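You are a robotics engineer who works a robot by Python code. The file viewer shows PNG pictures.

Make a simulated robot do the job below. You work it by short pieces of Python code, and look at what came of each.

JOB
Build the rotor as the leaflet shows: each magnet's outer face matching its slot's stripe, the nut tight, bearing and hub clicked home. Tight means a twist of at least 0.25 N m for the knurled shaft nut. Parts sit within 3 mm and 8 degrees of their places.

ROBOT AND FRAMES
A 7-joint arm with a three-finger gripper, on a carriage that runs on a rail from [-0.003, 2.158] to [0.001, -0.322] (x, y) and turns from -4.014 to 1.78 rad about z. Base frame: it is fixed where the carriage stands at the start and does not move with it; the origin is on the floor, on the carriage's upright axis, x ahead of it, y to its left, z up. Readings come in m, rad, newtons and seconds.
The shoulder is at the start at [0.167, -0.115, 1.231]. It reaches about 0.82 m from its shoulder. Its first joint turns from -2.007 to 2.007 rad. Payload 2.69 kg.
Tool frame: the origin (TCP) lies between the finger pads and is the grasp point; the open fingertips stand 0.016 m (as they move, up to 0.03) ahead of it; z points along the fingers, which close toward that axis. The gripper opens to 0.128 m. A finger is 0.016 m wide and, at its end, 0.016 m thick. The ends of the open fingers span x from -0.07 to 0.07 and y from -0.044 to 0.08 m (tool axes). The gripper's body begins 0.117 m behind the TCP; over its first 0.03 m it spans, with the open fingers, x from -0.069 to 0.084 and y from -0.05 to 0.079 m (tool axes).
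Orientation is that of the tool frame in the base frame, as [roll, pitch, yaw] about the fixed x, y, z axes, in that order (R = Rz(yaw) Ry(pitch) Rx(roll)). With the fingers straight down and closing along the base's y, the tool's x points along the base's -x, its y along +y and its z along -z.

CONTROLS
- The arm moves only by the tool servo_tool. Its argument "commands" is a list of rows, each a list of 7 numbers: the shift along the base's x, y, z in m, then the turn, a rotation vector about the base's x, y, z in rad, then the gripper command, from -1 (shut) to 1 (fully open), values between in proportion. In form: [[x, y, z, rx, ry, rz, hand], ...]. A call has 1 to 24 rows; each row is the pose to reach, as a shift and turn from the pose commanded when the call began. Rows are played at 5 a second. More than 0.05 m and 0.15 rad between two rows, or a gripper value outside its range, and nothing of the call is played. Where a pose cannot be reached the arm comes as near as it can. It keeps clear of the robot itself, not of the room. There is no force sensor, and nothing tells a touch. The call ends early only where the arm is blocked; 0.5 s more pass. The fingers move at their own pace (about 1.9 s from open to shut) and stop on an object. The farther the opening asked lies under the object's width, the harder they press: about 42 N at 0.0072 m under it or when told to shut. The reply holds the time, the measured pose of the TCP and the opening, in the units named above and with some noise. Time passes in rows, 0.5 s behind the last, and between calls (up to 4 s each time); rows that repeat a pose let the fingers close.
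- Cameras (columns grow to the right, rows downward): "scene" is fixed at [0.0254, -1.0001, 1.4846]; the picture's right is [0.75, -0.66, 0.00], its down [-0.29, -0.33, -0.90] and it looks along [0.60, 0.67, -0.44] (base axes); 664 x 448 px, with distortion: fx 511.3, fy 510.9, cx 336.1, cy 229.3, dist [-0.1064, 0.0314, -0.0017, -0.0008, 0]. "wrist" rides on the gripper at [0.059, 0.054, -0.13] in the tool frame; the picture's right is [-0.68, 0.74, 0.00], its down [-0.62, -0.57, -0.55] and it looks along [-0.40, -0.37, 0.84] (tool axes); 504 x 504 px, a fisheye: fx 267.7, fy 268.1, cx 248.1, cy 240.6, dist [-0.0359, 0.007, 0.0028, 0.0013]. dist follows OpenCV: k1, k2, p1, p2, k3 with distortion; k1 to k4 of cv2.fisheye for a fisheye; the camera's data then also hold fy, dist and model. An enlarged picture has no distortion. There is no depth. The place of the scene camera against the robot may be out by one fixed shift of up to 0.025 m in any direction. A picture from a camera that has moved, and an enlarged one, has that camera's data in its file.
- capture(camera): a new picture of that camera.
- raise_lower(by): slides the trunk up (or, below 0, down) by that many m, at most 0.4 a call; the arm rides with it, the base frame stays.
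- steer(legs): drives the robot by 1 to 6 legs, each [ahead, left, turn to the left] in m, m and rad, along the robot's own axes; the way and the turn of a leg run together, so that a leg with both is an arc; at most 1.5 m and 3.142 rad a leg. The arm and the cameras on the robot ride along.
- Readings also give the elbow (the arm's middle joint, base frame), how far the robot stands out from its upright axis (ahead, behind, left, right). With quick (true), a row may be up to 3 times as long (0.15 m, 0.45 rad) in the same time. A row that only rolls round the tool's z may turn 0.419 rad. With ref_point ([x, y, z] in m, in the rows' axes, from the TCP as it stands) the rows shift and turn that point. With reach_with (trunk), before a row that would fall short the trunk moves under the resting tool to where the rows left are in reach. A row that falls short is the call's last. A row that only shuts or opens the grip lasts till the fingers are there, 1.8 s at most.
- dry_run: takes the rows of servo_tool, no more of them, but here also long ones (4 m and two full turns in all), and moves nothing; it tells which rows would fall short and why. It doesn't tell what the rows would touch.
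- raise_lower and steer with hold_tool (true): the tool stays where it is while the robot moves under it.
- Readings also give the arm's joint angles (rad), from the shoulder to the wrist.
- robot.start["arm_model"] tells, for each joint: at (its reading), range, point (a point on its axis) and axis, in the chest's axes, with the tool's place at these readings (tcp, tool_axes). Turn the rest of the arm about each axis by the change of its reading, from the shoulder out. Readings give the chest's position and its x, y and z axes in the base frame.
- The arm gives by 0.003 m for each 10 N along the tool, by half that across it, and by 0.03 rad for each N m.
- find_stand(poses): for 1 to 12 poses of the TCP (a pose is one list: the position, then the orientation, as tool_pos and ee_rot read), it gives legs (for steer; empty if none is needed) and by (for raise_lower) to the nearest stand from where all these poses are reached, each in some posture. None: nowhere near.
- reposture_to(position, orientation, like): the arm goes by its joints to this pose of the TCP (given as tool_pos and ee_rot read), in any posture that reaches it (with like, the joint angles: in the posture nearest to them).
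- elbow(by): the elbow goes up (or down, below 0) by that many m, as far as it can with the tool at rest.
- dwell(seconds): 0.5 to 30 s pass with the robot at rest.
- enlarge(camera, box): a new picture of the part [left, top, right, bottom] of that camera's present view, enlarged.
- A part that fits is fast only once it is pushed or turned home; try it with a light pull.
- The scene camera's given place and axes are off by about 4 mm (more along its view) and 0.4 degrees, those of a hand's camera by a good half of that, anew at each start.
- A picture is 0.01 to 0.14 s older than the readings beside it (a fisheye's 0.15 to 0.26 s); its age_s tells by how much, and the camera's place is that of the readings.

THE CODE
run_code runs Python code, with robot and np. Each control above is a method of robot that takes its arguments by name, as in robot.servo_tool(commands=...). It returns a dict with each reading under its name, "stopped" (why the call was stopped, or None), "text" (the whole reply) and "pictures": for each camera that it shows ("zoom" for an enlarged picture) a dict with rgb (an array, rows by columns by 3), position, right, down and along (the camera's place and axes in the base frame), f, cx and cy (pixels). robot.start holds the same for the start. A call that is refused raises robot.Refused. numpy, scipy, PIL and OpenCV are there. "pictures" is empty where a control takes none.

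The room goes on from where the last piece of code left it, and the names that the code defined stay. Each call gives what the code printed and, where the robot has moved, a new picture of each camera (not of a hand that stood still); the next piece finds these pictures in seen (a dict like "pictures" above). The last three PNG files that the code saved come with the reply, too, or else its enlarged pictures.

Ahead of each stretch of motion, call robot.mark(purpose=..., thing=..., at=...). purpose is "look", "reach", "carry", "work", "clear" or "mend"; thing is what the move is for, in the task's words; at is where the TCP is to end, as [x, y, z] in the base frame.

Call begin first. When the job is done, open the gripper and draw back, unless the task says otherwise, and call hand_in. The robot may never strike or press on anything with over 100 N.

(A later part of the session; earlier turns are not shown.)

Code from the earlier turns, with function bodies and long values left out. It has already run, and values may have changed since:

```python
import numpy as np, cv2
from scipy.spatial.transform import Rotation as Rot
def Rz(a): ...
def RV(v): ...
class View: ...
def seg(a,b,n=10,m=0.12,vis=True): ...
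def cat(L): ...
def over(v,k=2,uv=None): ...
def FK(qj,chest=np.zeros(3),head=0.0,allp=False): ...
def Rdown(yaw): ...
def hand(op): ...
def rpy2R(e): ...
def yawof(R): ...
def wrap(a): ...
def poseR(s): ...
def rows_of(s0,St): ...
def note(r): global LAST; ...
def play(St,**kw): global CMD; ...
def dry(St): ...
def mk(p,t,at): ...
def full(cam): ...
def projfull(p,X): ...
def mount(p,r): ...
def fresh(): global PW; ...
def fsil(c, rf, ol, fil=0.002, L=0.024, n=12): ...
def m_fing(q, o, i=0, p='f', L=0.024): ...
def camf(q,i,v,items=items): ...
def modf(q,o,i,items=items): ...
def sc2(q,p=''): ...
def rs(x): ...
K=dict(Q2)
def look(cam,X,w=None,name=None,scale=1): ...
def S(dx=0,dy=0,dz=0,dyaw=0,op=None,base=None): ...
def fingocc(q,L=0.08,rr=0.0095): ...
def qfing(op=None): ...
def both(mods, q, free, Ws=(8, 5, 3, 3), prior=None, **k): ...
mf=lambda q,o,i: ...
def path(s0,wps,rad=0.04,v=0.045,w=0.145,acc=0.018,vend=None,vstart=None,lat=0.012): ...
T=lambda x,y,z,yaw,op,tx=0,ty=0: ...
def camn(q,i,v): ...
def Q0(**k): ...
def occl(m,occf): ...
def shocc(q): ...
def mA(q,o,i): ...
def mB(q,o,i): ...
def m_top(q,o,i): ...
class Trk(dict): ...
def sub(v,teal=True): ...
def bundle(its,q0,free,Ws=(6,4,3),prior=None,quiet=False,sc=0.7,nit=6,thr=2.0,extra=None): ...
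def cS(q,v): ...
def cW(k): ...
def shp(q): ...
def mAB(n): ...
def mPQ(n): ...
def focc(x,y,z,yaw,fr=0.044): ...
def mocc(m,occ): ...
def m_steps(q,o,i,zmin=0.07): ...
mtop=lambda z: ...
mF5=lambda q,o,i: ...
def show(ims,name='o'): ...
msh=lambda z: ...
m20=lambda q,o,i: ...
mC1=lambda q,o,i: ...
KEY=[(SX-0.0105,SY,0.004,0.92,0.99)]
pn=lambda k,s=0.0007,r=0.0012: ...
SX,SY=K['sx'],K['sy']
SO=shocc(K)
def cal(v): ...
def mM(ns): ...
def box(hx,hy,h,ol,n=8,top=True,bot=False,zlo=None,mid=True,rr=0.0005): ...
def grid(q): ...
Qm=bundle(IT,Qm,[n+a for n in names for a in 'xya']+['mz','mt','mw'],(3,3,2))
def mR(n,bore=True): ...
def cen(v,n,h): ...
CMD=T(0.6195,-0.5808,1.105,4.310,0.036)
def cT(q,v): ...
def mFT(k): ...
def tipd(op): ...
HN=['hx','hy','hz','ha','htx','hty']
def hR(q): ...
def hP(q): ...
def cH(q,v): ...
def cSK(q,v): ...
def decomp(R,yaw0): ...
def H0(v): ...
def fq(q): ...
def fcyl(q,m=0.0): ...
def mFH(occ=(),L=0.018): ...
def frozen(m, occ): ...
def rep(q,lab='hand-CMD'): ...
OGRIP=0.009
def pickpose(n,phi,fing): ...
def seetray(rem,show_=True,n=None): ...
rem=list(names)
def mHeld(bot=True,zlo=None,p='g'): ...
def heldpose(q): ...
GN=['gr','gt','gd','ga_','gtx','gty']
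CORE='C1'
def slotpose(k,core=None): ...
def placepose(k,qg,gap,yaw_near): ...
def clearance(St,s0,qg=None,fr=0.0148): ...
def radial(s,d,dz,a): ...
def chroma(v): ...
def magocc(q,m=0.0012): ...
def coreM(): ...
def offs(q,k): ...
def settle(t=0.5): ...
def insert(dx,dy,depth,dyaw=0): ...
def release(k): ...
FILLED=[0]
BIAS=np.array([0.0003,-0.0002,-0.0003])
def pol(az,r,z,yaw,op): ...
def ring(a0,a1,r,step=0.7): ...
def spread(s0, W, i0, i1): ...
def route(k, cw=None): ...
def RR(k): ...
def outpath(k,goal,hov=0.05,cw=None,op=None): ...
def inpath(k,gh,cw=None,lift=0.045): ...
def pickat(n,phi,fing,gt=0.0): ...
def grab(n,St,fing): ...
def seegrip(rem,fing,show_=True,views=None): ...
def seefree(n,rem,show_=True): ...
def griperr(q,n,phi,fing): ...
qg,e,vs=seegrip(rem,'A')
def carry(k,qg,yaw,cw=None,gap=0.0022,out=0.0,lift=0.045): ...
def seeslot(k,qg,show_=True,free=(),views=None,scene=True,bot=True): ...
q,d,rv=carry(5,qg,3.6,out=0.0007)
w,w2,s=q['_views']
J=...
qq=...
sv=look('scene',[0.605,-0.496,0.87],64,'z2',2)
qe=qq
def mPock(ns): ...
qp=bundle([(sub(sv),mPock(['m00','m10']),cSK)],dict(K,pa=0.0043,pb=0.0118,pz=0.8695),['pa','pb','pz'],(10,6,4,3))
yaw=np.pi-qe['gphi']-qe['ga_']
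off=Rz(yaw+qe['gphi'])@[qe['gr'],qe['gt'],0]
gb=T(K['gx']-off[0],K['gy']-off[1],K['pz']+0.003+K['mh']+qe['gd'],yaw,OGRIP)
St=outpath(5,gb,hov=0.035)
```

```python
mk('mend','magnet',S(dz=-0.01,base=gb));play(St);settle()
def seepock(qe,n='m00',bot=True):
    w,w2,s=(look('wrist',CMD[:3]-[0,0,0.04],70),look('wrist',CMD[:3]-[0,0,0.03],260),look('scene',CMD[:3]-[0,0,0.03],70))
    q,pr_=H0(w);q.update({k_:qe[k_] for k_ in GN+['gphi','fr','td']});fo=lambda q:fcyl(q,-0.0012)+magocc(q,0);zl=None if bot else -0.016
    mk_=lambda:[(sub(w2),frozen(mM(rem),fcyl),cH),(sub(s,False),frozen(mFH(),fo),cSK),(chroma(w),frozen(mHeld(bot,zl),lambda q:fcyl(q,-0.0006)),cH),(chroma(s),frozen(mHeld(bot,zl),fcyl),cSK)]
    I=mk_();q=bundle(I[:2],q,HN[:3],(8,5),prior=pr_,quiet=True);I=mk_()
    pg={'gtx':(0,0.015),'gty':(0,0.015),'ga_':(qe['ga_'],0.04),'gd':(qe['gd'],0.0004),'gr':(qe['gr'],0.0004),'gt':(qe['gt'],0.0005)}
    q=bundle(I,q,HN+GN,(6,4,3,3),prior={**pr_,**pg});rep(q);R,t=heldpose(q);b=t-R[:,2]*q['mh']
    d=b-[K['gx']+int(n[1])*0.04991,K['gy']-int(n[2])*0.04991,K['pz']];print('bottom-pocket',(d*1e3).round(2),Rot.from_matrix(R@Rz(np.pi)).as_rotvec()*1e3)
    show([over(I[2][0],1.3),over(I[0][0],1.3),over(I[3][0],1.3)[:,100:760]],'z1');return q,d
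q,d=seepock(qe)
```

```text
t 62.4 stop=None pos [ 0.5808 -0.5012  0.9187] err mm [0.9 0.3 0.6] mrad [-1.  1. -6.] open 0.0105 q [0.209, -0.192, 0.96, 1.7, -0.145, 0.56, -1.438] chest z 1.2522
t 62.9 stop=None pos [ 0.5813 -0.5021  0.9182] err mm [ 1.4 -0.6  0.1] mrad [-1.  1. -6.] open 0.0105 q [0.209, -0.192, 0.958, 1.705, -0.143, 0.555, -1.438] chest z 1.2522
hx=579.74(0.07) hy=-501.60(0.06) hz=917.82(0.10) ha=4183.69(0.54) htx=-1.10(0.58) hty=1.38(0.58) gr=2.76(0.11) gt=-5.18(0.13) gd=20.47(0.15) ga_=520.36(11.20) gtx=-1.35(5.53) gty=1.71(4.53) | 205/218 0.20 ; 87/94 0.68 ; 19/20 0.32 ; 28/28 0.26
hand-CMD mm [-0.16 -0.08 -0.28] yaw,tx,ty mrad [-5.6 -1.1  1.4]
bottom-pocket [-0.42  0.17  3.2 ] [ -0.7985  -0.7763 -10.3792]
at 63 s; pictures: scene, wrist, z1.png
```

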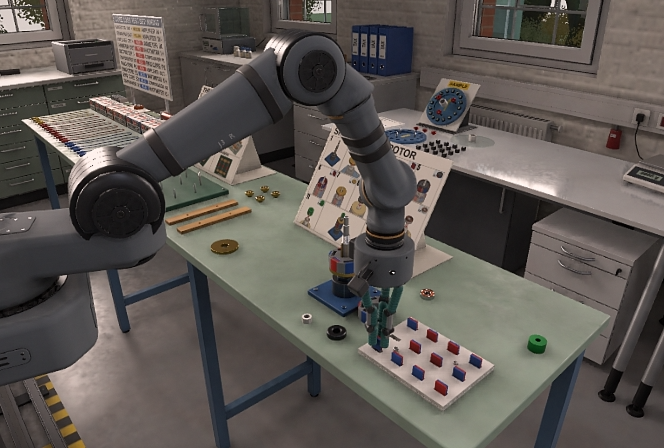

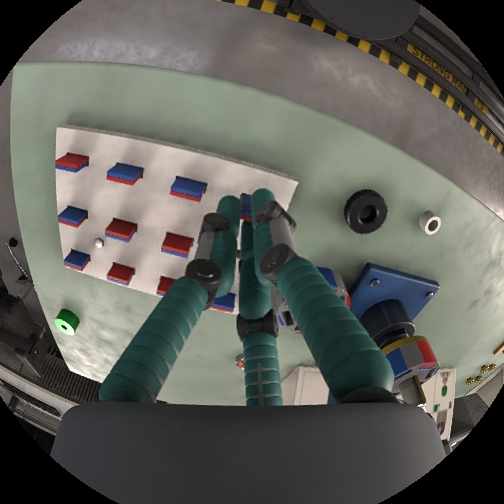

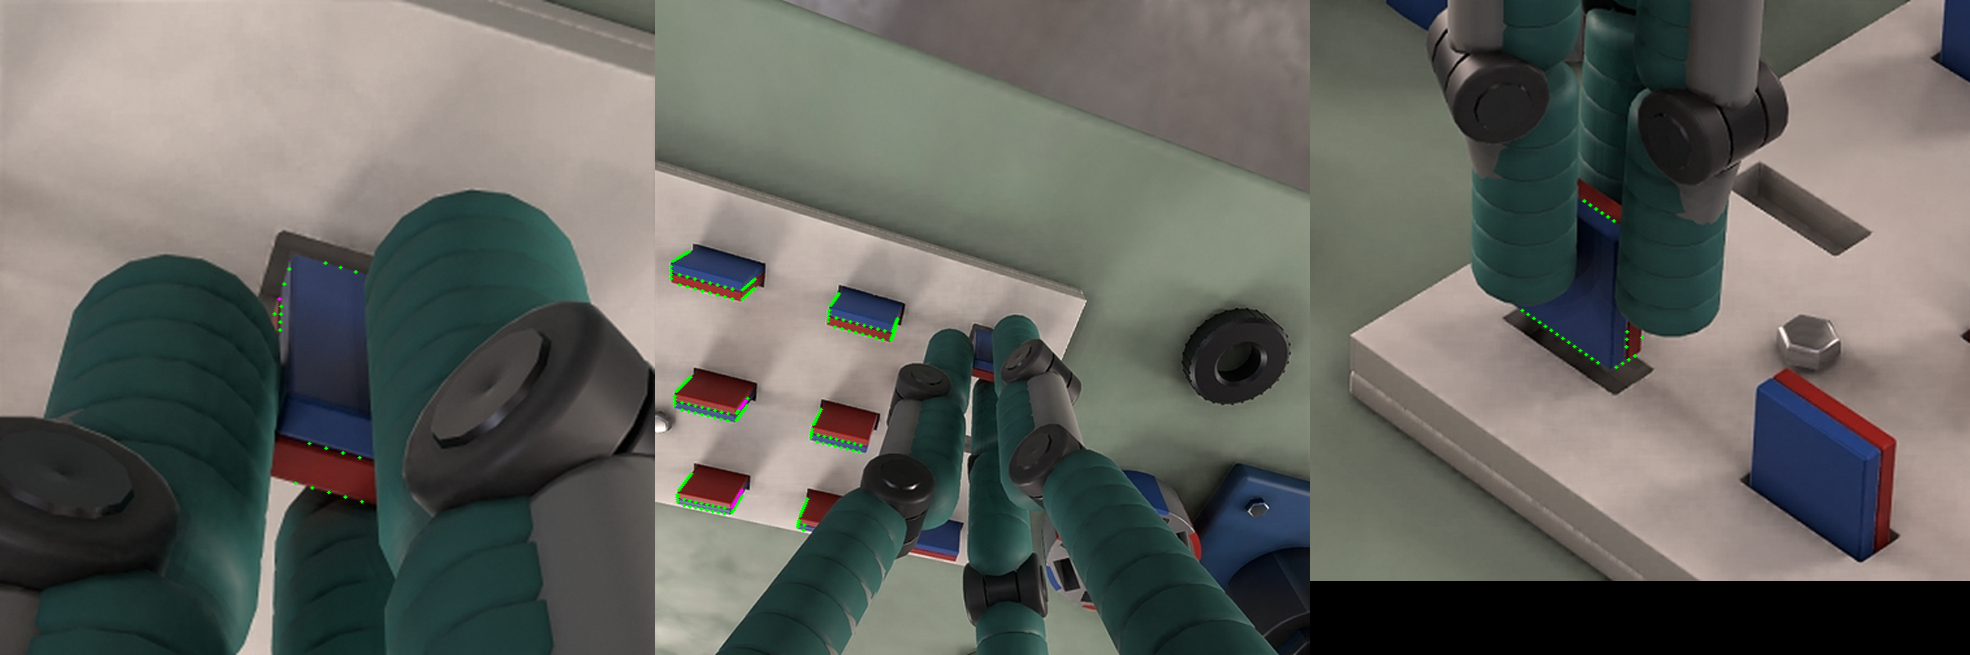

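```python
play([S(0.00035,-0.00015,-z,0.008) for z in(0.0005,0.003,0.0065,0.0088,0.0095)])
play([S(op=0.029)]);fresh()
MOFF=-0.01085;OPRE=0.033;OGRIP=0.022;ZPICK=0.8775+tipd(0.027)
K.update(m00x=K['gx'],m00y=K['gy'],m00a=0,m00tx=0,m00ty=0)
q,e=seefree('m00',rem+['m00'])
K.update({k:q[k] for k in('m00x','m00y','m00a')});print(ZPICK)
```

```text
t 64.2 stop=None pos [ 0.5804 -0.5016  0.9095] err mm [0.2 0.1 0.9] mrad [-1.  1. -8.] open 0.0105 q [0.209, -0.194, 0.983, 1.696, -0.138, 0.536, -1.44] chest z 1.2522
t 65.0 stop=None pos [ 0.5804 -0.5016  0.9094] err mm [0.2 0.1 0.8] mrad [-1.  1. -8.] open 0.0288 q [0.209, -0.192, 0.983, 1.696, -0.138, 0.536, -1.44] chest z 1.2522
hx=580.39(0.07) hy=-501.50(0.06) hz=908.88(0.11) ha=4191.27(0.53) htx=-1.60(0.58) hty=1.11(0.58) td=31.30(0.07) fr=22.57(0.03) m00x=580.36(0.06) m00y=-495.07(0.07) m00a=2.60(8.14) m00tx=-0.77(4.45) m00ty=0.40(4.84) | 162/170 0.34 ; 109/111 0.31 ; 67/78 0.70 ; 28/29 0.12 ; 33/33 0.32
hand-CMD mm [0.14 0.17 0.28] yaw,tx,ty mrad [-6.  -1.6  1.1]
0.9086020217411552
at 65 s; pictures: scene, wrist, z1.png
```

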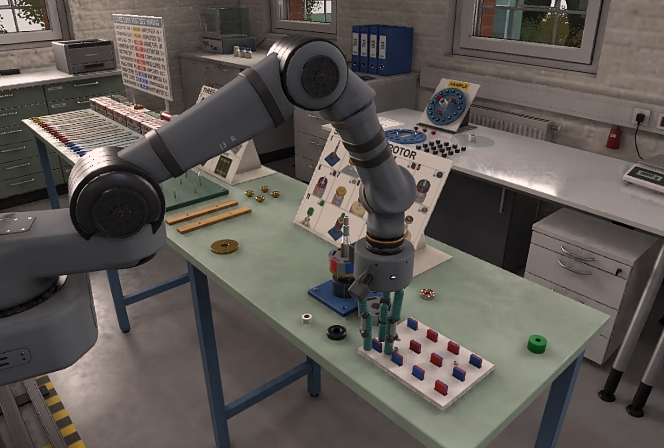

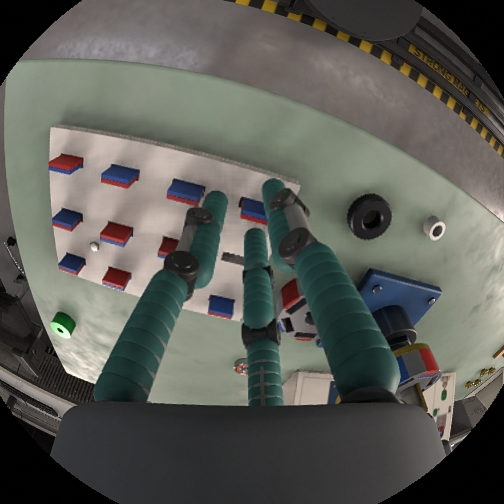

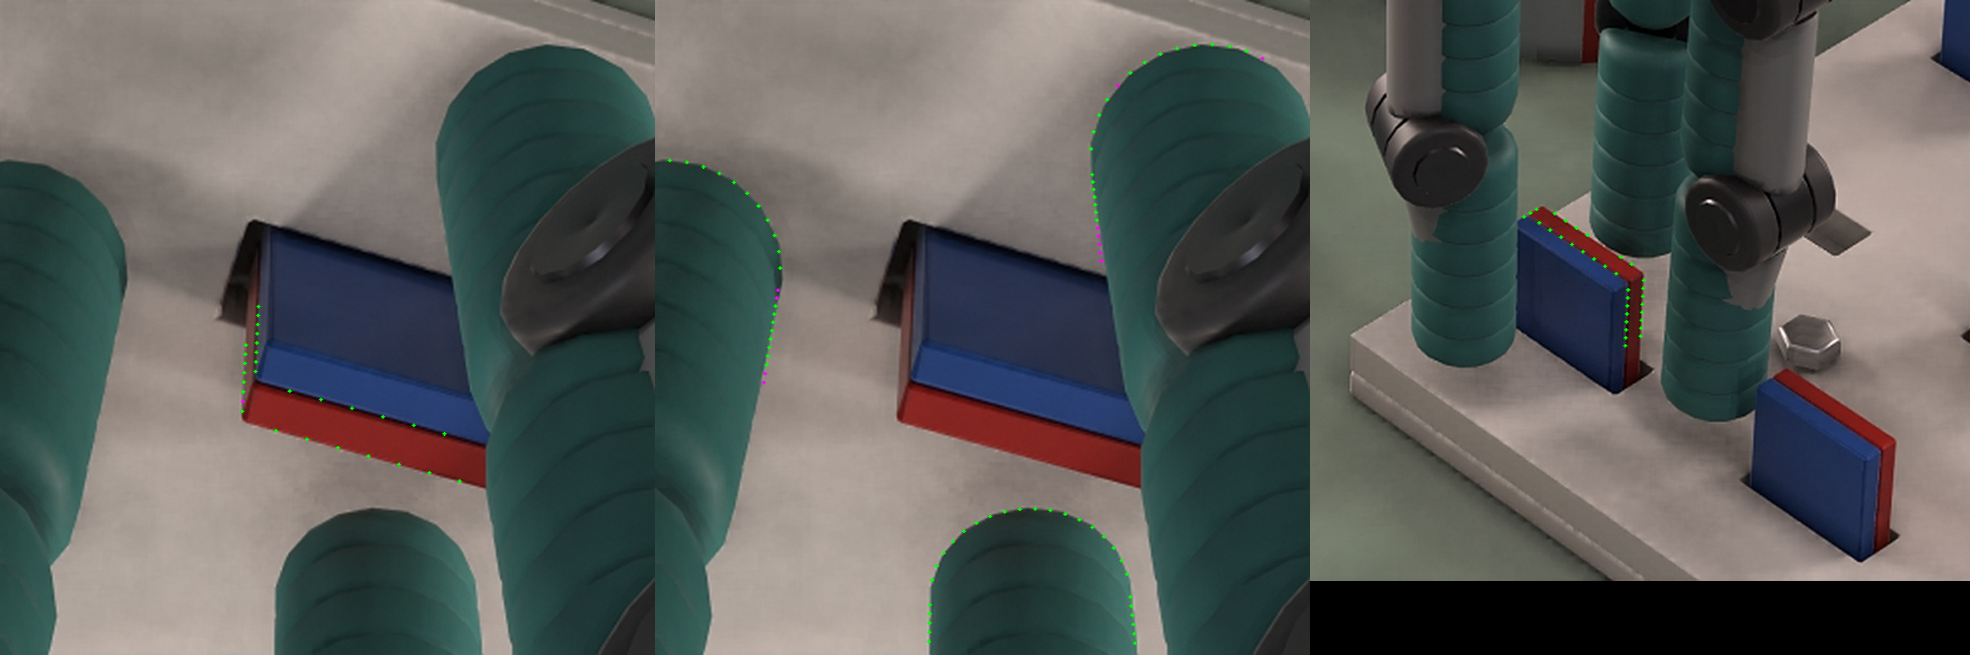

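```python
OGRIP=0.024;BIAS=np.array([0.0001,0,0.0])
gp=pickat('m00',np.pi,'A');gp[3]+=0.005;print(gp)
Bc=gp[:2]+0.0245*np.array([np.cos(np.radians(-60)),np.sin(np.radians(-60))])
L=[]
for th,o in((0,0.033),(0.06,0.033),(0.19,0.033),(0.33,0.033),(0.46,0.033),(0.5236,0.033)):
    a=np.radians(-90)+th;c=Bc-0.0245*np.array([np.cos(a),np.sin(a)]);L.append(T(c[0],c[1],gp[2],gp[3]-0.5236+th,o))
L[0][:2]=(L[0][:2]+CMD[:2])/2
print(np.array(L))
mk('mend','magnet',gp);play(L+[gp]);settle()
q,e=seefree('m00',rem+['m00']);d,dy=griperr(q,'m00',np.pi,'A')
```

```text
[ 0.5694 -0.4951  0.9086  4.7194  0.      0.      0.033 ]
[[ 0.5809 -0.4967  0.9086  4.1958  0.      0.      0.033 ]
 [ 0.5802 -0.4918  0.9086  4.2558  0.      0.      0.033 ]
 [ 0.577  -0.4922  0.9086  4.3858  0.      0.      0.033 ]
 [ 0.5737 -0.4931  0.9086  4.5258  0.      0.      0.033 ]
 [ 0.5708 -0.4943  0.9086  4.6558  0.      0.      0.033 ]
 [ 0.5694 -0.4951  0.9086  4.7194  0.      0.      0.033 ]]
t 66.6 stop=None pos [ 0.5694 -0.4968  0.9095] err mm [-0.  -1.7  0.9] mrad [-4. -3. -0.] open 0.0326 q [0.271, -0.286, 0.965, 1.754, -0.131, 0.487, -1.92] chest z 1.2522
t 67.1 stop=None pos [ 0.5694 -0.4969  0.9096] err mm [-0.  -1.8  1. ] mrad [-3. -1. -4.] open 0.0326 q [0.271, -0.286, 0.965, 1.752, -0.131, 0.489, -1.918] chest z 1.2522
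hx=569.94(0.07) hy=-496.00(0.06) hz=908.77(0.12) ha=4716.30(0.54) htx=-3.31(0.58) hty=-0.77(0.58) td=31.56(0.07) fr=24.51(0.03) m00x=580.37(0.06) m00y=-495.05(0.08) m00a=-1.93(4.92) m00tx=-0.56(4.49) m00ty=-0.04(4.73) | 134/141 0.27 ; 100/110 0.29 ; 56/73 0.50 ; 38/38 0.23 ; 28/28 0.37
hand-CMD mm [ 0.53 -0.93  0.17] yaw,tx,ty mrad [-3.1 -3.3 -0.8]
to go mm [-0.43  1.05] yaw mrad -3.8
at 67 s; pictures: scene, wrist, z1.png
```

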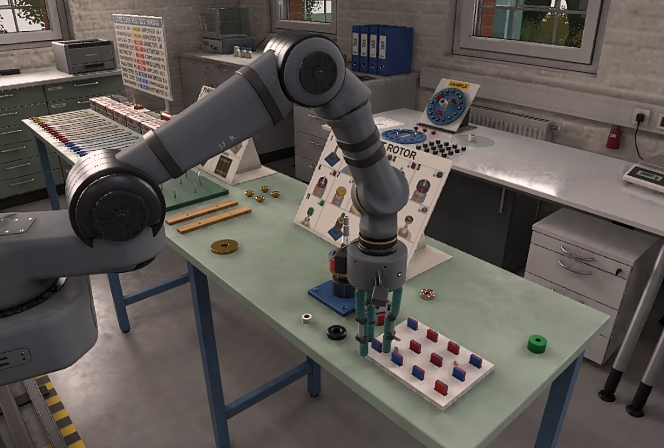

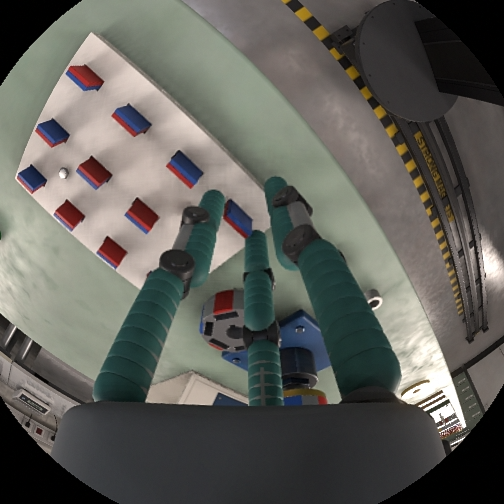

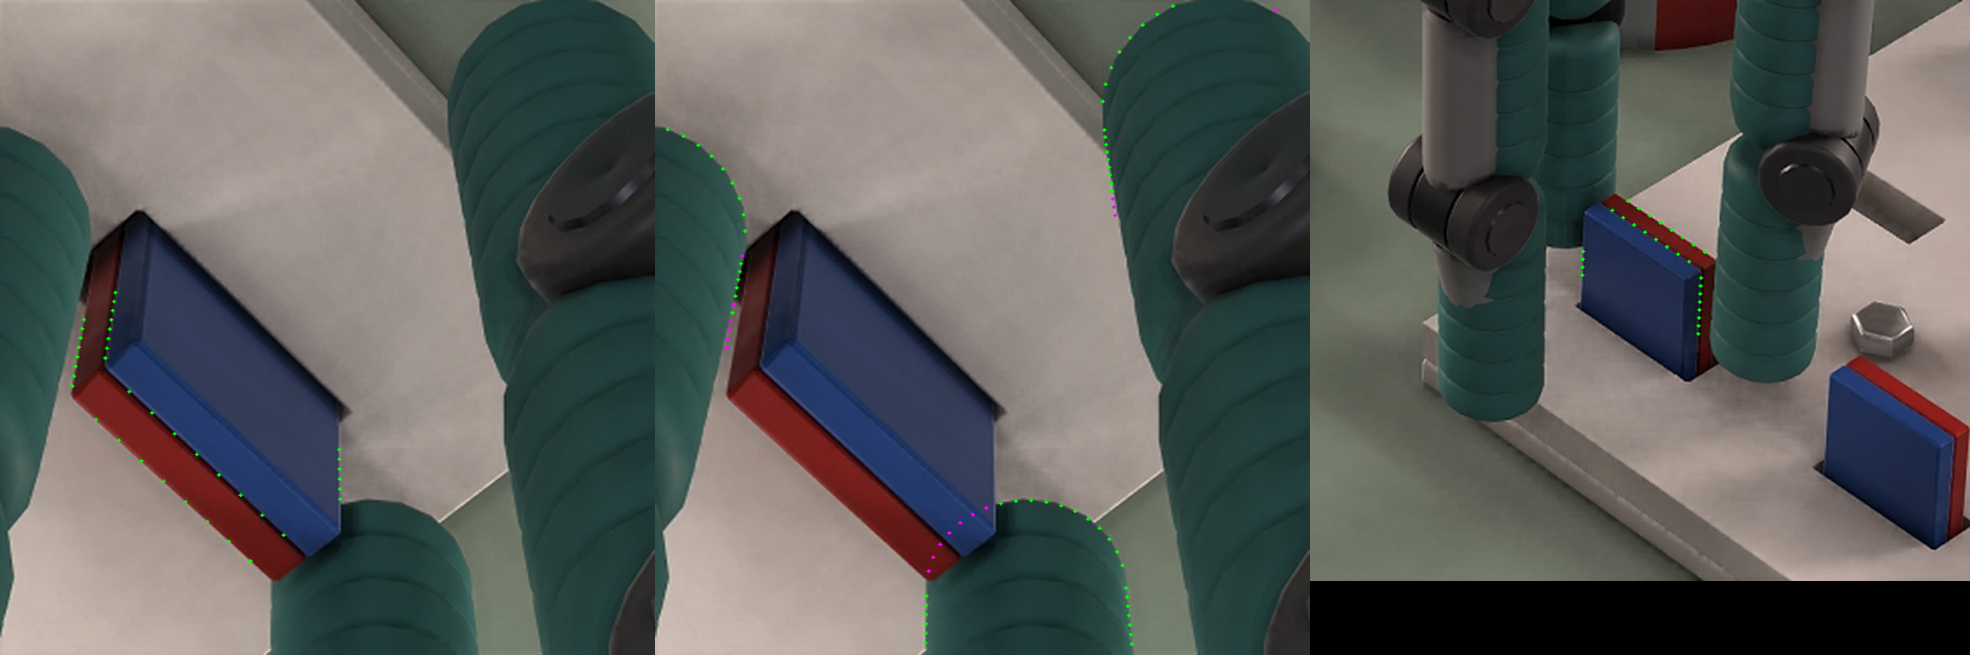

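```python
play([S(-0.0002,0.0006),S(-0.0002,0.0006,op=OGRIP)]);fresh()
def seegrip(rem,fing,show_=True,views=None):
    w,w2,s=views or (look('wrist',CMD[:3]-[0,0,0.03],96),look('wrist',CMD[:3]-[0,0,0.03],260),look('scene',CMD[:3]-[0,0,0.02],70))
    q,pr_=H0(w);q.update(gphi=(-np.pi/2 if fing=='A' else np.pi/6)+K['dfa'],gr=MOFF,gt=0,gd=ZPICK-K['mz'],ga_=0,gtx=0,gty=0)
    fo=lambda q:fcyl(q,-0.0012)+magocc(q,0)
    I=[(sub(w2),frozen(mM(rem),fcyl),cH),(sub(s,False),frozen(mFH(),fo),cSK),(sub(w,False),frozen(mFH(),fo),cH)]
    q=bundle(I[:2],q,HN[:3],(8,5),prior=pr_,quiet=True)
    pf={**pr_,'fr':(q['fr'],0.0003),'td':(q['td'],0.0003)}
    q=bundle(I,q,HN+['td','fr'],(5,3),prior=pf,quiet=True)
    R0=RV([q['htx'],q['hty'],0])@Rz(q['ha']+q['gphi']);tl=Rz(-q['ha']-q['gphi'])@[q['htx'],q['hty'],0];q['gtx'],q['gty']=-tl[0],-tl[1]
    q['gd']=(q['hz']+R0[2,0]*q['gr']-K['mz'])/R0[2,2];pg={'gtx':(q['gtx'],0.03),'gty':(q['gty'],0.03),'ga_':(0,0.1),'gd':(q['gd'],0.0004)};best=None;cw_,cs_=chroma(w),chroma(s)
    for dr,ga in((0,0),(-0.001,0),(0.001,0),(0,-0.06),(0,0.06)):
        J=[(cw_,frozen(mHeld(False,-0.016),lambda q:fcyl(q,-0.0006)),cH),(cs_,frozen(mHeld(False,-0.016),fcyl),cSK)]
        qq=bundle(J,dict(q,gr=MOFF+dr,ga_=ga),GN,(9,6,4,3),prior=pg,quiet=True)
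        sc_=np.mean(np.concatenate([np.where(j[0].last[2],np.minimum(np.abs(j[0].last[3]),1.5),1.5)[j[0].last[1]] for j in J]))
        if best is None or sc_<best[0]: best=(sc_,qq,J)
    q=bundle(I+best[2],best[1],HN+['td','fr']+GN,(3,3),prior={**pf,**pg});e=rep(q);J=best[2]
    if show_: show([over(J[0][0],1.3),over(I[2][0],1.3),over(J[1][0],1.3)[:,100:760]],'z1')
    return q,e,(w,w2,s)
qg,e,vs=seegrip(rem,'A')
```

```text
t 67.7 stop=None pos [ 0.5696 -0.4956  0.9094] err mm [ 0.4 -1.1  0.8] mrad [-3. -1. -4.] open 0.0264 q [0.271, -0.288, 0.963, 1.758, -0.129, 0.485, -1.915] chest z 1.2522
hx=569.33(0.08) hy=-495.23(0.07) hz=908.61(0.11) ha=4716.38(0.54) htx=-3.32(0.58) hty=-1.17(0.58) td=31.10(0.07) fr=21.51(0.03) gr=-10.80(0.09) gt=0.19(0.27) gd=21.31(0.16) ga_=3.92(11.32) gtx=-2.07(13.47) gty=-6.07(12.97) | 140/161 0.36 ; 99/100 0.45 ; 67/79 0.51 ; 33/33 0.22 ; 30/30 0.13
hand-CMD mm [ 0.12 -0.76  0.01] yaw,tx,ty mrad [-3.1 -3.3 -1.2]
at 68 s; pictures: scene, wrist, z1.png
```

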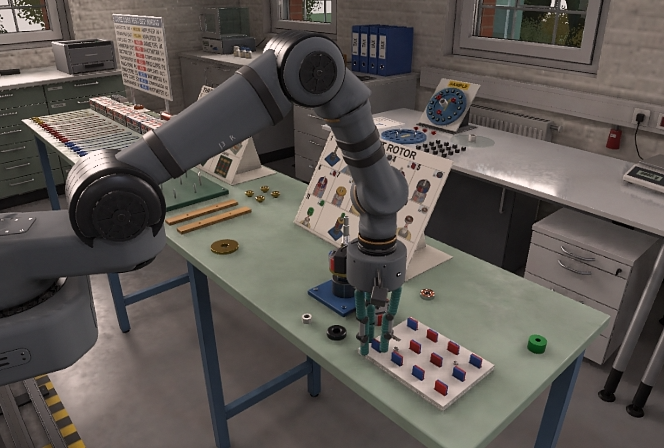

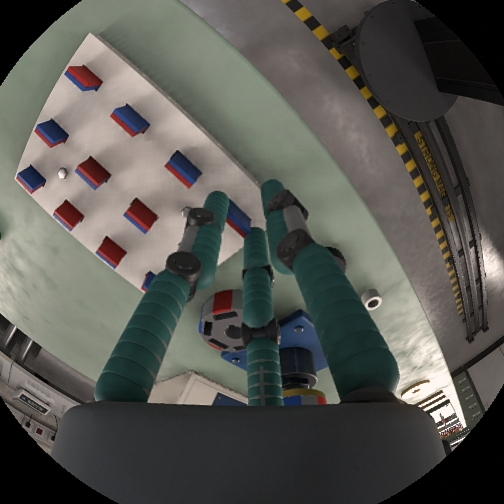

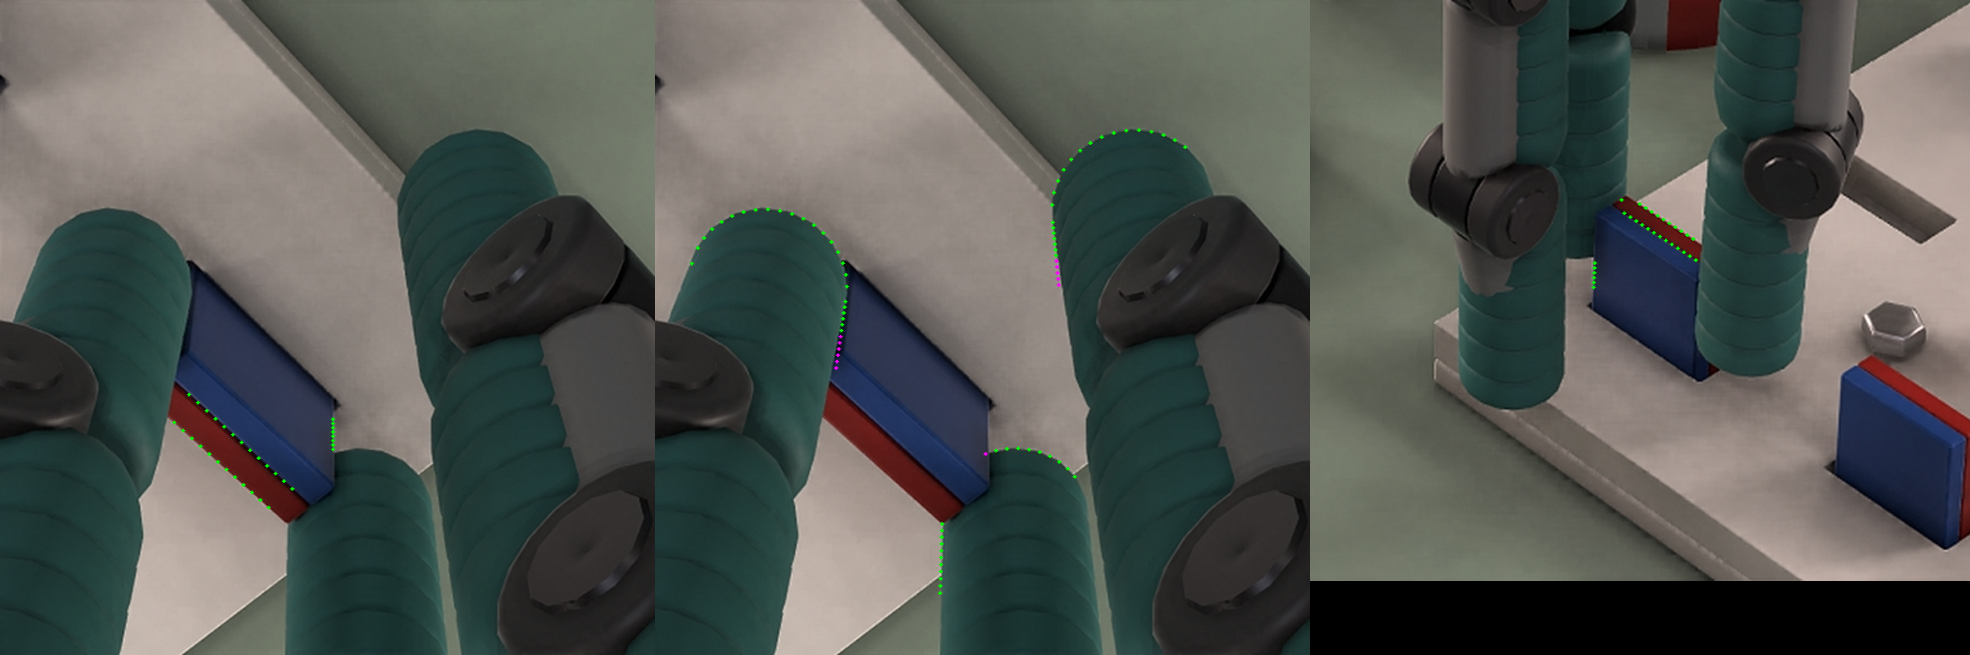

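```python
def RR(k): return 0.048 if k in(3,) else 0.066
def clearance(St,s0,qg=None,fr=0.0215):
    L=np.vstack([s0,St]);tt=np.linspace(0,len(L)-1,len(L)*8);P=np.stack([np.interp(tt,np.arange(len(L)),L[:,j]) for j in range(7)],1);c1=c2=c3=1
    for s in P:
        q=dict(K,**dict(zip(HN,s[:6])),fr=max(fr,s[6]/2+0.008),td=0.0313)
        for (x,y,r,z0,z1) in fcyl(q,0):
            for (X,Y,R,Z0,Z1) in SO+KEY: c1=min(c1,max(z0-Z1,Z0-z1,np.hypot(x-X,y-Y)-r-R))
            c3=min(c3,max(z0-K[CORE+'z'],np.hypot(x-SX,y-SY)-r-0.036))
        if qg:
            q.update({k:qg[k] for k in GN+['gphi']})
            for (x,y,r,z0,z1) in magocc(q,0):
                c2=min(c2,max(z0-K[CORE+'z'],np.hypot(x-SX,y-SY)-r-0.036));c1=min(c1,max(z0-1.05,np.hypot(x-SX,y-SY)-r-0.0125))
    return float(round(c1*1e3,1)),float(round(min(c2,c3)*1e3,1))
def seeslot(k,qg,show_=True,free=(),views=None,scene=True,bot=True):
    X=slotpose(k)[0]
    w,w2,s=views or (look('wrist',X+[0,0,0.012],72),look('wrist',[SX,SY,K[CORE+'z']],160),look('scene',[SX,SY,K[CORE+'z']+0.008],72))
    q,pr_=H0(w);q.update({k_:qg[k_] for k_ in GN+['gphi','fr','td']})
    oc=lambda q:fcyl(q,0.0005)+SO+KEY+magocc(q);fo=lambda q:fcyl(q,-0.0012)+SO+KEY+magocc(q,0)+[(SX,SY,0.036,0.92,K[CORE+'z'])]
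    zl=None if bot else -0.011
    mk_=lambda:[(sub(w2),frozen(coreM(),oc),cH),(sub(w),frozen(coreM(),oc),cH),(sub(s,False),frozen(mFH(),fo),cSK),(chroma(w),frozen(mHeld(bot,zl),lambda q:fcyl(q,-0.0006)+SO),cH),(chroma(s),frozen(mHeld(bot,zl),lambda q:fcyl(q,0)+SO+KEY),cSK),(sub(s),frozen(coreM(),oc),cSK),(sub(w2),frozen(mtop(0.08),fcyl),cH)]
    I=mk_();q=bundle(I[:1],q,HN[:3],(14,9,5),prior=pr_,quiet=True)
    I=mk_();pg={'gtx':(qg['gtx'],0.01),'gty':(qg['gty'],0.03),'ga_':(qg['ga_'],0.04),'gd':(qg['gd'],0.0002),'gr':(qg['gr'],0.0005),'gt':(0,0.00015)}
    pc={CORE+a:(K[CORE+a],sg) for a,sg in(('x',0.0003),('y',0.0003),('a',0.02))}
    use=I if scene else [I[j] for j in(0,1,3,5,6)]
    q=bundle(use,q,HN+GN+list(pc)+list(free),(8,6,4,3,3),prior={**pr_,**pg,**pc});e=rep(q);d,rv=offs(q,k)
    if show_:
        A=over(I[3][0],1.4);I[1][0].rgb=cv2.resize(A,(504,504),interpolation=cv2.INTER_AREA);ims=[over(I[1][0],1.4),over(I[0][0],1.1)]
        if scene: I[2][0].rgb=over(I[4][0],1);ims.append(over(I[2][0],1.5)[:,130:860])
        show(ims,'z1')
    q['_views']=(w,w2,s);return q,d,rv
qg['gt']=0.0001
q,d,rv=carry(5,qg,3.6,gap=0.002)
```

```text
16 every row is in reach (11.2, 2.0)
t 71.1 stop=None pos [ 0.6515 -0.28    1.007 ] err mm [ 0.6 -1.6 -1.1] mrad [ 1.  0. -0.] open 0.0264 q [-0.187, -0.195, 0.862, 1.415, -0.269, 1.011, -0.665] chest z 1.2522
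t 71.6 stop=None pos [ 0.6513 -0.2798  1.0071] err mm [ 0.4 -1.4 -1. ] mrad [ 1.  0. -0.] open 0.0264 q [-0.187, -0.195, 0.86, 1.417, -0.269, 1.011, -0.663] chest z 1.2522
hx=651.67(0.07) hy=-278.86(0.06) hz=1007.58(0.07) ha=3677.56(0.58) htx=-0.22(0.58) hty=0.42(0.57) gr=-10.63(0.05) gt=0.00(0.06) gd=21.32(0.08) ga_=6.16(4.44) gtx=-1.33(3.74) gty=0.56(2.42) C1x=670.16(0.05) C1y=-310.90(0.05) C1a=3155.06(2.00) | 120/137 0.25 ; 58/60 0.52 ; 106/107 0.36 ; 52/52 0.15 ; 33/33 0.17 ; 203/215 0.30 ; 0/0 -1.00
hand-CMD mm [ 0.81 -0.46 -0.52] yaw,tx,ty mrad [ 0.3 -0.2  0.4]
bottom-slot: xyz [ 0.72 -0.28  1.48] radial,tang [-0.61 -0.48] rot xyz mrad [-0. -1.  3.] about rad,tang [-0.9  0.5]
at 72 s; pictures: scene, wrist, z1.png
```

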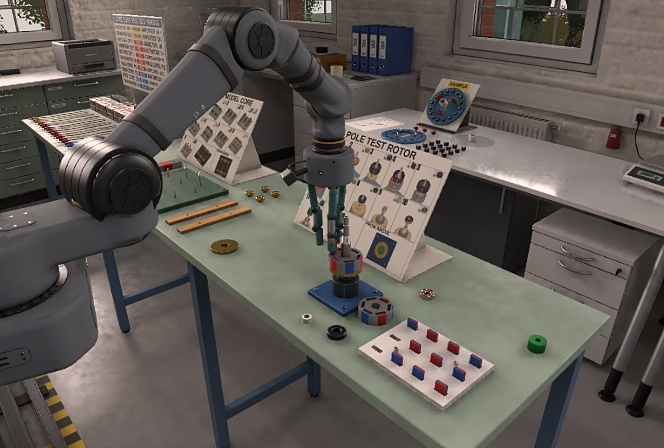

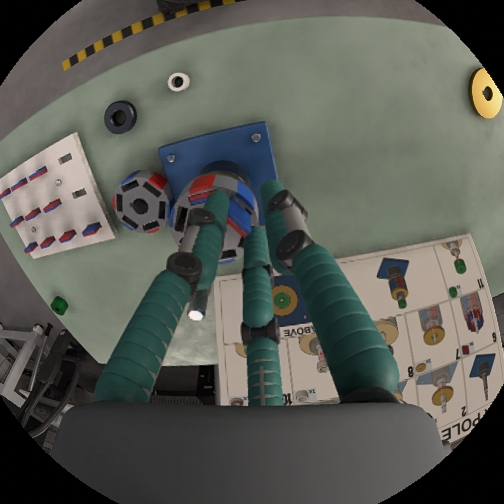

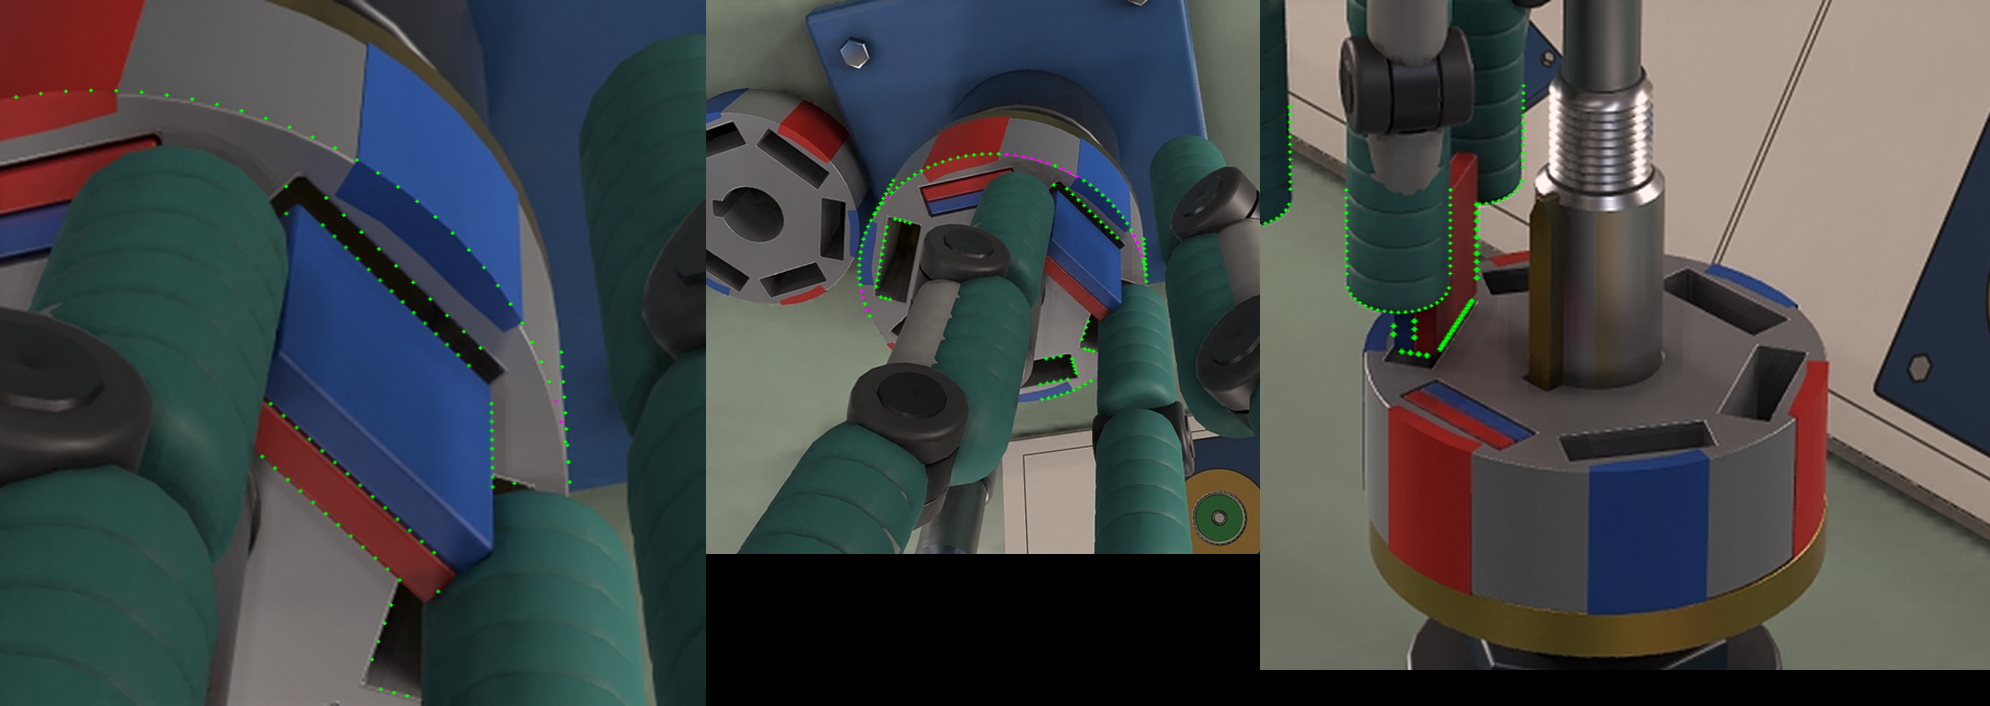

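```python
def slack(k,d,rv):
    a=slotpose(k)[1];dl=Rz(-a)@d;return max(abs(dl[0])+abs(rv[2])*0.011,abs(dl[1])+abs(rv[2])*0.0035)
def align(k,qg,q,d,rv,tol=0.00033,n=3):
    for it in range(n):
        if slack(k,d,rv)<tol and d[2]<0.0026: break
        qg.update({k_:q[k_] for k_ in GN})
        dyaw=-rv[2]*0.8 if abs(rv[2])>0.007 else 0;dz=min(0.001-d[2],0)*0.8 if d[2]>0.0012 else (0.0008-d[2] if d[2]<0.0004 else 0)
        arm=heldpose(q)[1]-hP(q);sh=-0.82*d[:2]-np.cross([0,0,dyaw],arm)[:2]
        play([S(sh[0],sh[1],dz,dyaw)]);settle();q,d,rv=seeslot(k,qg)
    print('slack',round(slack(k,d,rv)*1e3,2));return q,d,rv
def seat(k,qg,q,d,rv,tol=0.00033):
    assert slack(k,d,rv)<tol,'not centred'
    g=d[2];zs=[g*0.5,g+0.001,g+0.004,g+0.008,g+0.0115]
    play([S(-0.4*d[0],-0.4*d[1],-z) for z in zs]);fresh()
    qg.update({k_:q[k_] for k_ in GN});q2,d2,rv2=seeslot(k,qg,bot=False)
    assert d2[2]<-0.009 and q2['_st'][3].split('/')[0]!='0' and float(q2['_st'][3].split()[1])<0.6,'not in'
    release(k);FILLED.append(k)
q,d,rv=align(5,qg,q,d,rv)
seat(5,qg,q,d,rv)
```

```text
t 72.0 stop=None pos [ 0.6506 -0.2782  1.0065] err mm [ 0.3 -0.  -1.2] mrad [ 1.  0. -0.] open 0.0264 q [-0.187, -0.197, 0.86, 1.421, -0.267, 1.004, -0.66] chest z 1.2522
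t 72.5 stop=None pos [ 0.6504 -0.278   1.0066] err mm [ 0.1  0.2 -1.1] mrad [ 1.  0. -0.] open 0.0264 q [-0.187, -0.197, 0.86, 1.421, -0.267, 1.004, -0.66] chest z 1.2522
hx=650.89(0.07) hy=-278.04(0.06) hz=1006.48(0.07) ha=3677.94(0.58) htx=0.60(0.58) hty=0.70(0.57) gr=-10.65(0.05) gt=-0.03(0.06) gd=21.33(0.08) ga_=5.97(4.48) gtx=-3.16(3.81) gty=1.08(2.42) C1x=670.18(0.05) C1y=-310.90(0.05) C1a=3155.20(2.23) | 109/123 0.31 ; 46/49 0.43 ; 106/107 0.30 ; 51/51 0.16 ; 30/33 0.43 ; 207/223 0.31 ; 0/0 -1.00
hand-CMD mm [ 0.63  0.13 -1.24] yaw,tx,ty mrad [0.6 0.6 0.7]
bottom-slot: xyz [-0.    0.6   0.35] radial,tang [ 0.51 -0.3 ] rot xyz mrad [ 1.3 -2.6  3.1] about rad,tang [-2.9  0.2]
t 72.9 stop=None pos [ 0.6524 -0.2775  1.0079] err mm [ 2.1  1.2 -0.3] mrad [ 1.  0. -0.] open 0.0264 q [-0.187, -0.197, 0.859, 1.421, -0.269, 1.007, -0.66] chest z 1.2522
t 73.4 stop=None pos [ 0.6525 -0.2775  1.0079] err mm [ 2.2  1.2 -0.3] mrad [ 1.  0. -0.] open 0.0264 q [-0.187, -0.197, 0.859, 1.421, -0.269, 1.007, -0.661] chest z 1.2522
hx=651.00(0.07) hy=-278.04(0.06) hz=1007.49(0.07) ha=3677.64(0.58) htx=0.60(0.58) hty=0.62(0.58) gr=-10.65(0.05) gt=0.01(0.06) gd=21.36(0.08) ga_=6.33(4.49) gtx=-2.44(3.77) gty=0.65(2.45) C1x=670.18(0.05) C1y=-310.88(0.05) C1a=3154.99(2.31) | 111/125 0.31 ; 45/48 0.55 ; 106/107 0.37 ; 51/51 0.10 ; 33/34 0.37 ; 209/224 0.31 ; 0/0 -1.00
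hand-CMD mm [ 0.73  0.62 -0.67] yaw,tx,ty mrad [0.3 0.6 0.6]
bottom-slot: xyz [0.05 0.55 1.34] radial,tang [ 0.45 -0.33] rot xyz mrad [ 1.3 -1.8  3.3] about rad,tang [-2.2 -0.2]
t 73.8 stop=None pos [ 0.6508 -0.2781  1.0075] err mm [ 0.6  1.  -0.4] mrad [ 1.  0. -0.] open 0.0264 q [-0.185, -0.197, 0.857, 1.426, -0.267, 1.004, -0.66] chest z 1.2522
t 74.3 stop=None pos [ 0.6508 -0.2781  1.0076] err mm [ 0.6  1.  -0.3] mrad [ 1.  0. -0.] open 0.0264 q [-0.185, -0.197, 0.857, 1.426, -0.267, 1.004, -0.66] chest z 1.2522
hx=650.29(0.07) hy=-278.82(0.06) hz=1007.41(0.07) ha=3677.88(0.58) htx=1.04(0.58) hty=0.54(0.57) gr=-10.67(0.05) gt=-0.02(0.06) gd=21.37(0.08) ga_=6.82(4.39) gtx=-3.43(3.77) gty=-0.57(2.42) C1x=670.20(0.05) C1y=-310.86(0.05) C1a=3154.70(2.30) | 108/121 0.30 ; 41/47 0.41 ; 106/107 0.32 ; 51/51 0.14 ; 35/36 0.30 ; 209/223 0.34 ; 0/0 -1.00
hand-CMD mm [ 0.06  0.29 -0.48] yaw,tx,ty mrad [0.6 1.  0.5]
bottom-slot: xyz [-0.64 -0.2   1.24] radial,tang [0.16 0.65] rot xyz mrad [ 3.3 -2.1  4.4] about rad,tang [-3.5 -1.7]
slack 0.67
Traceback (most recent call last):
  File "code73", line 20, in <module>
    seat(5,qg,q,d,rv)
    ~~~~^^^^^^^^^^^^^
  File "code73", line 13, in seat
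    assert slack(k,d,rv)<tol,'not centred'
           ^^^^^^^^^^^^^^^^^
AssertionError: not centred
at 74 s; pictures: scene, wrist, z1.png
```

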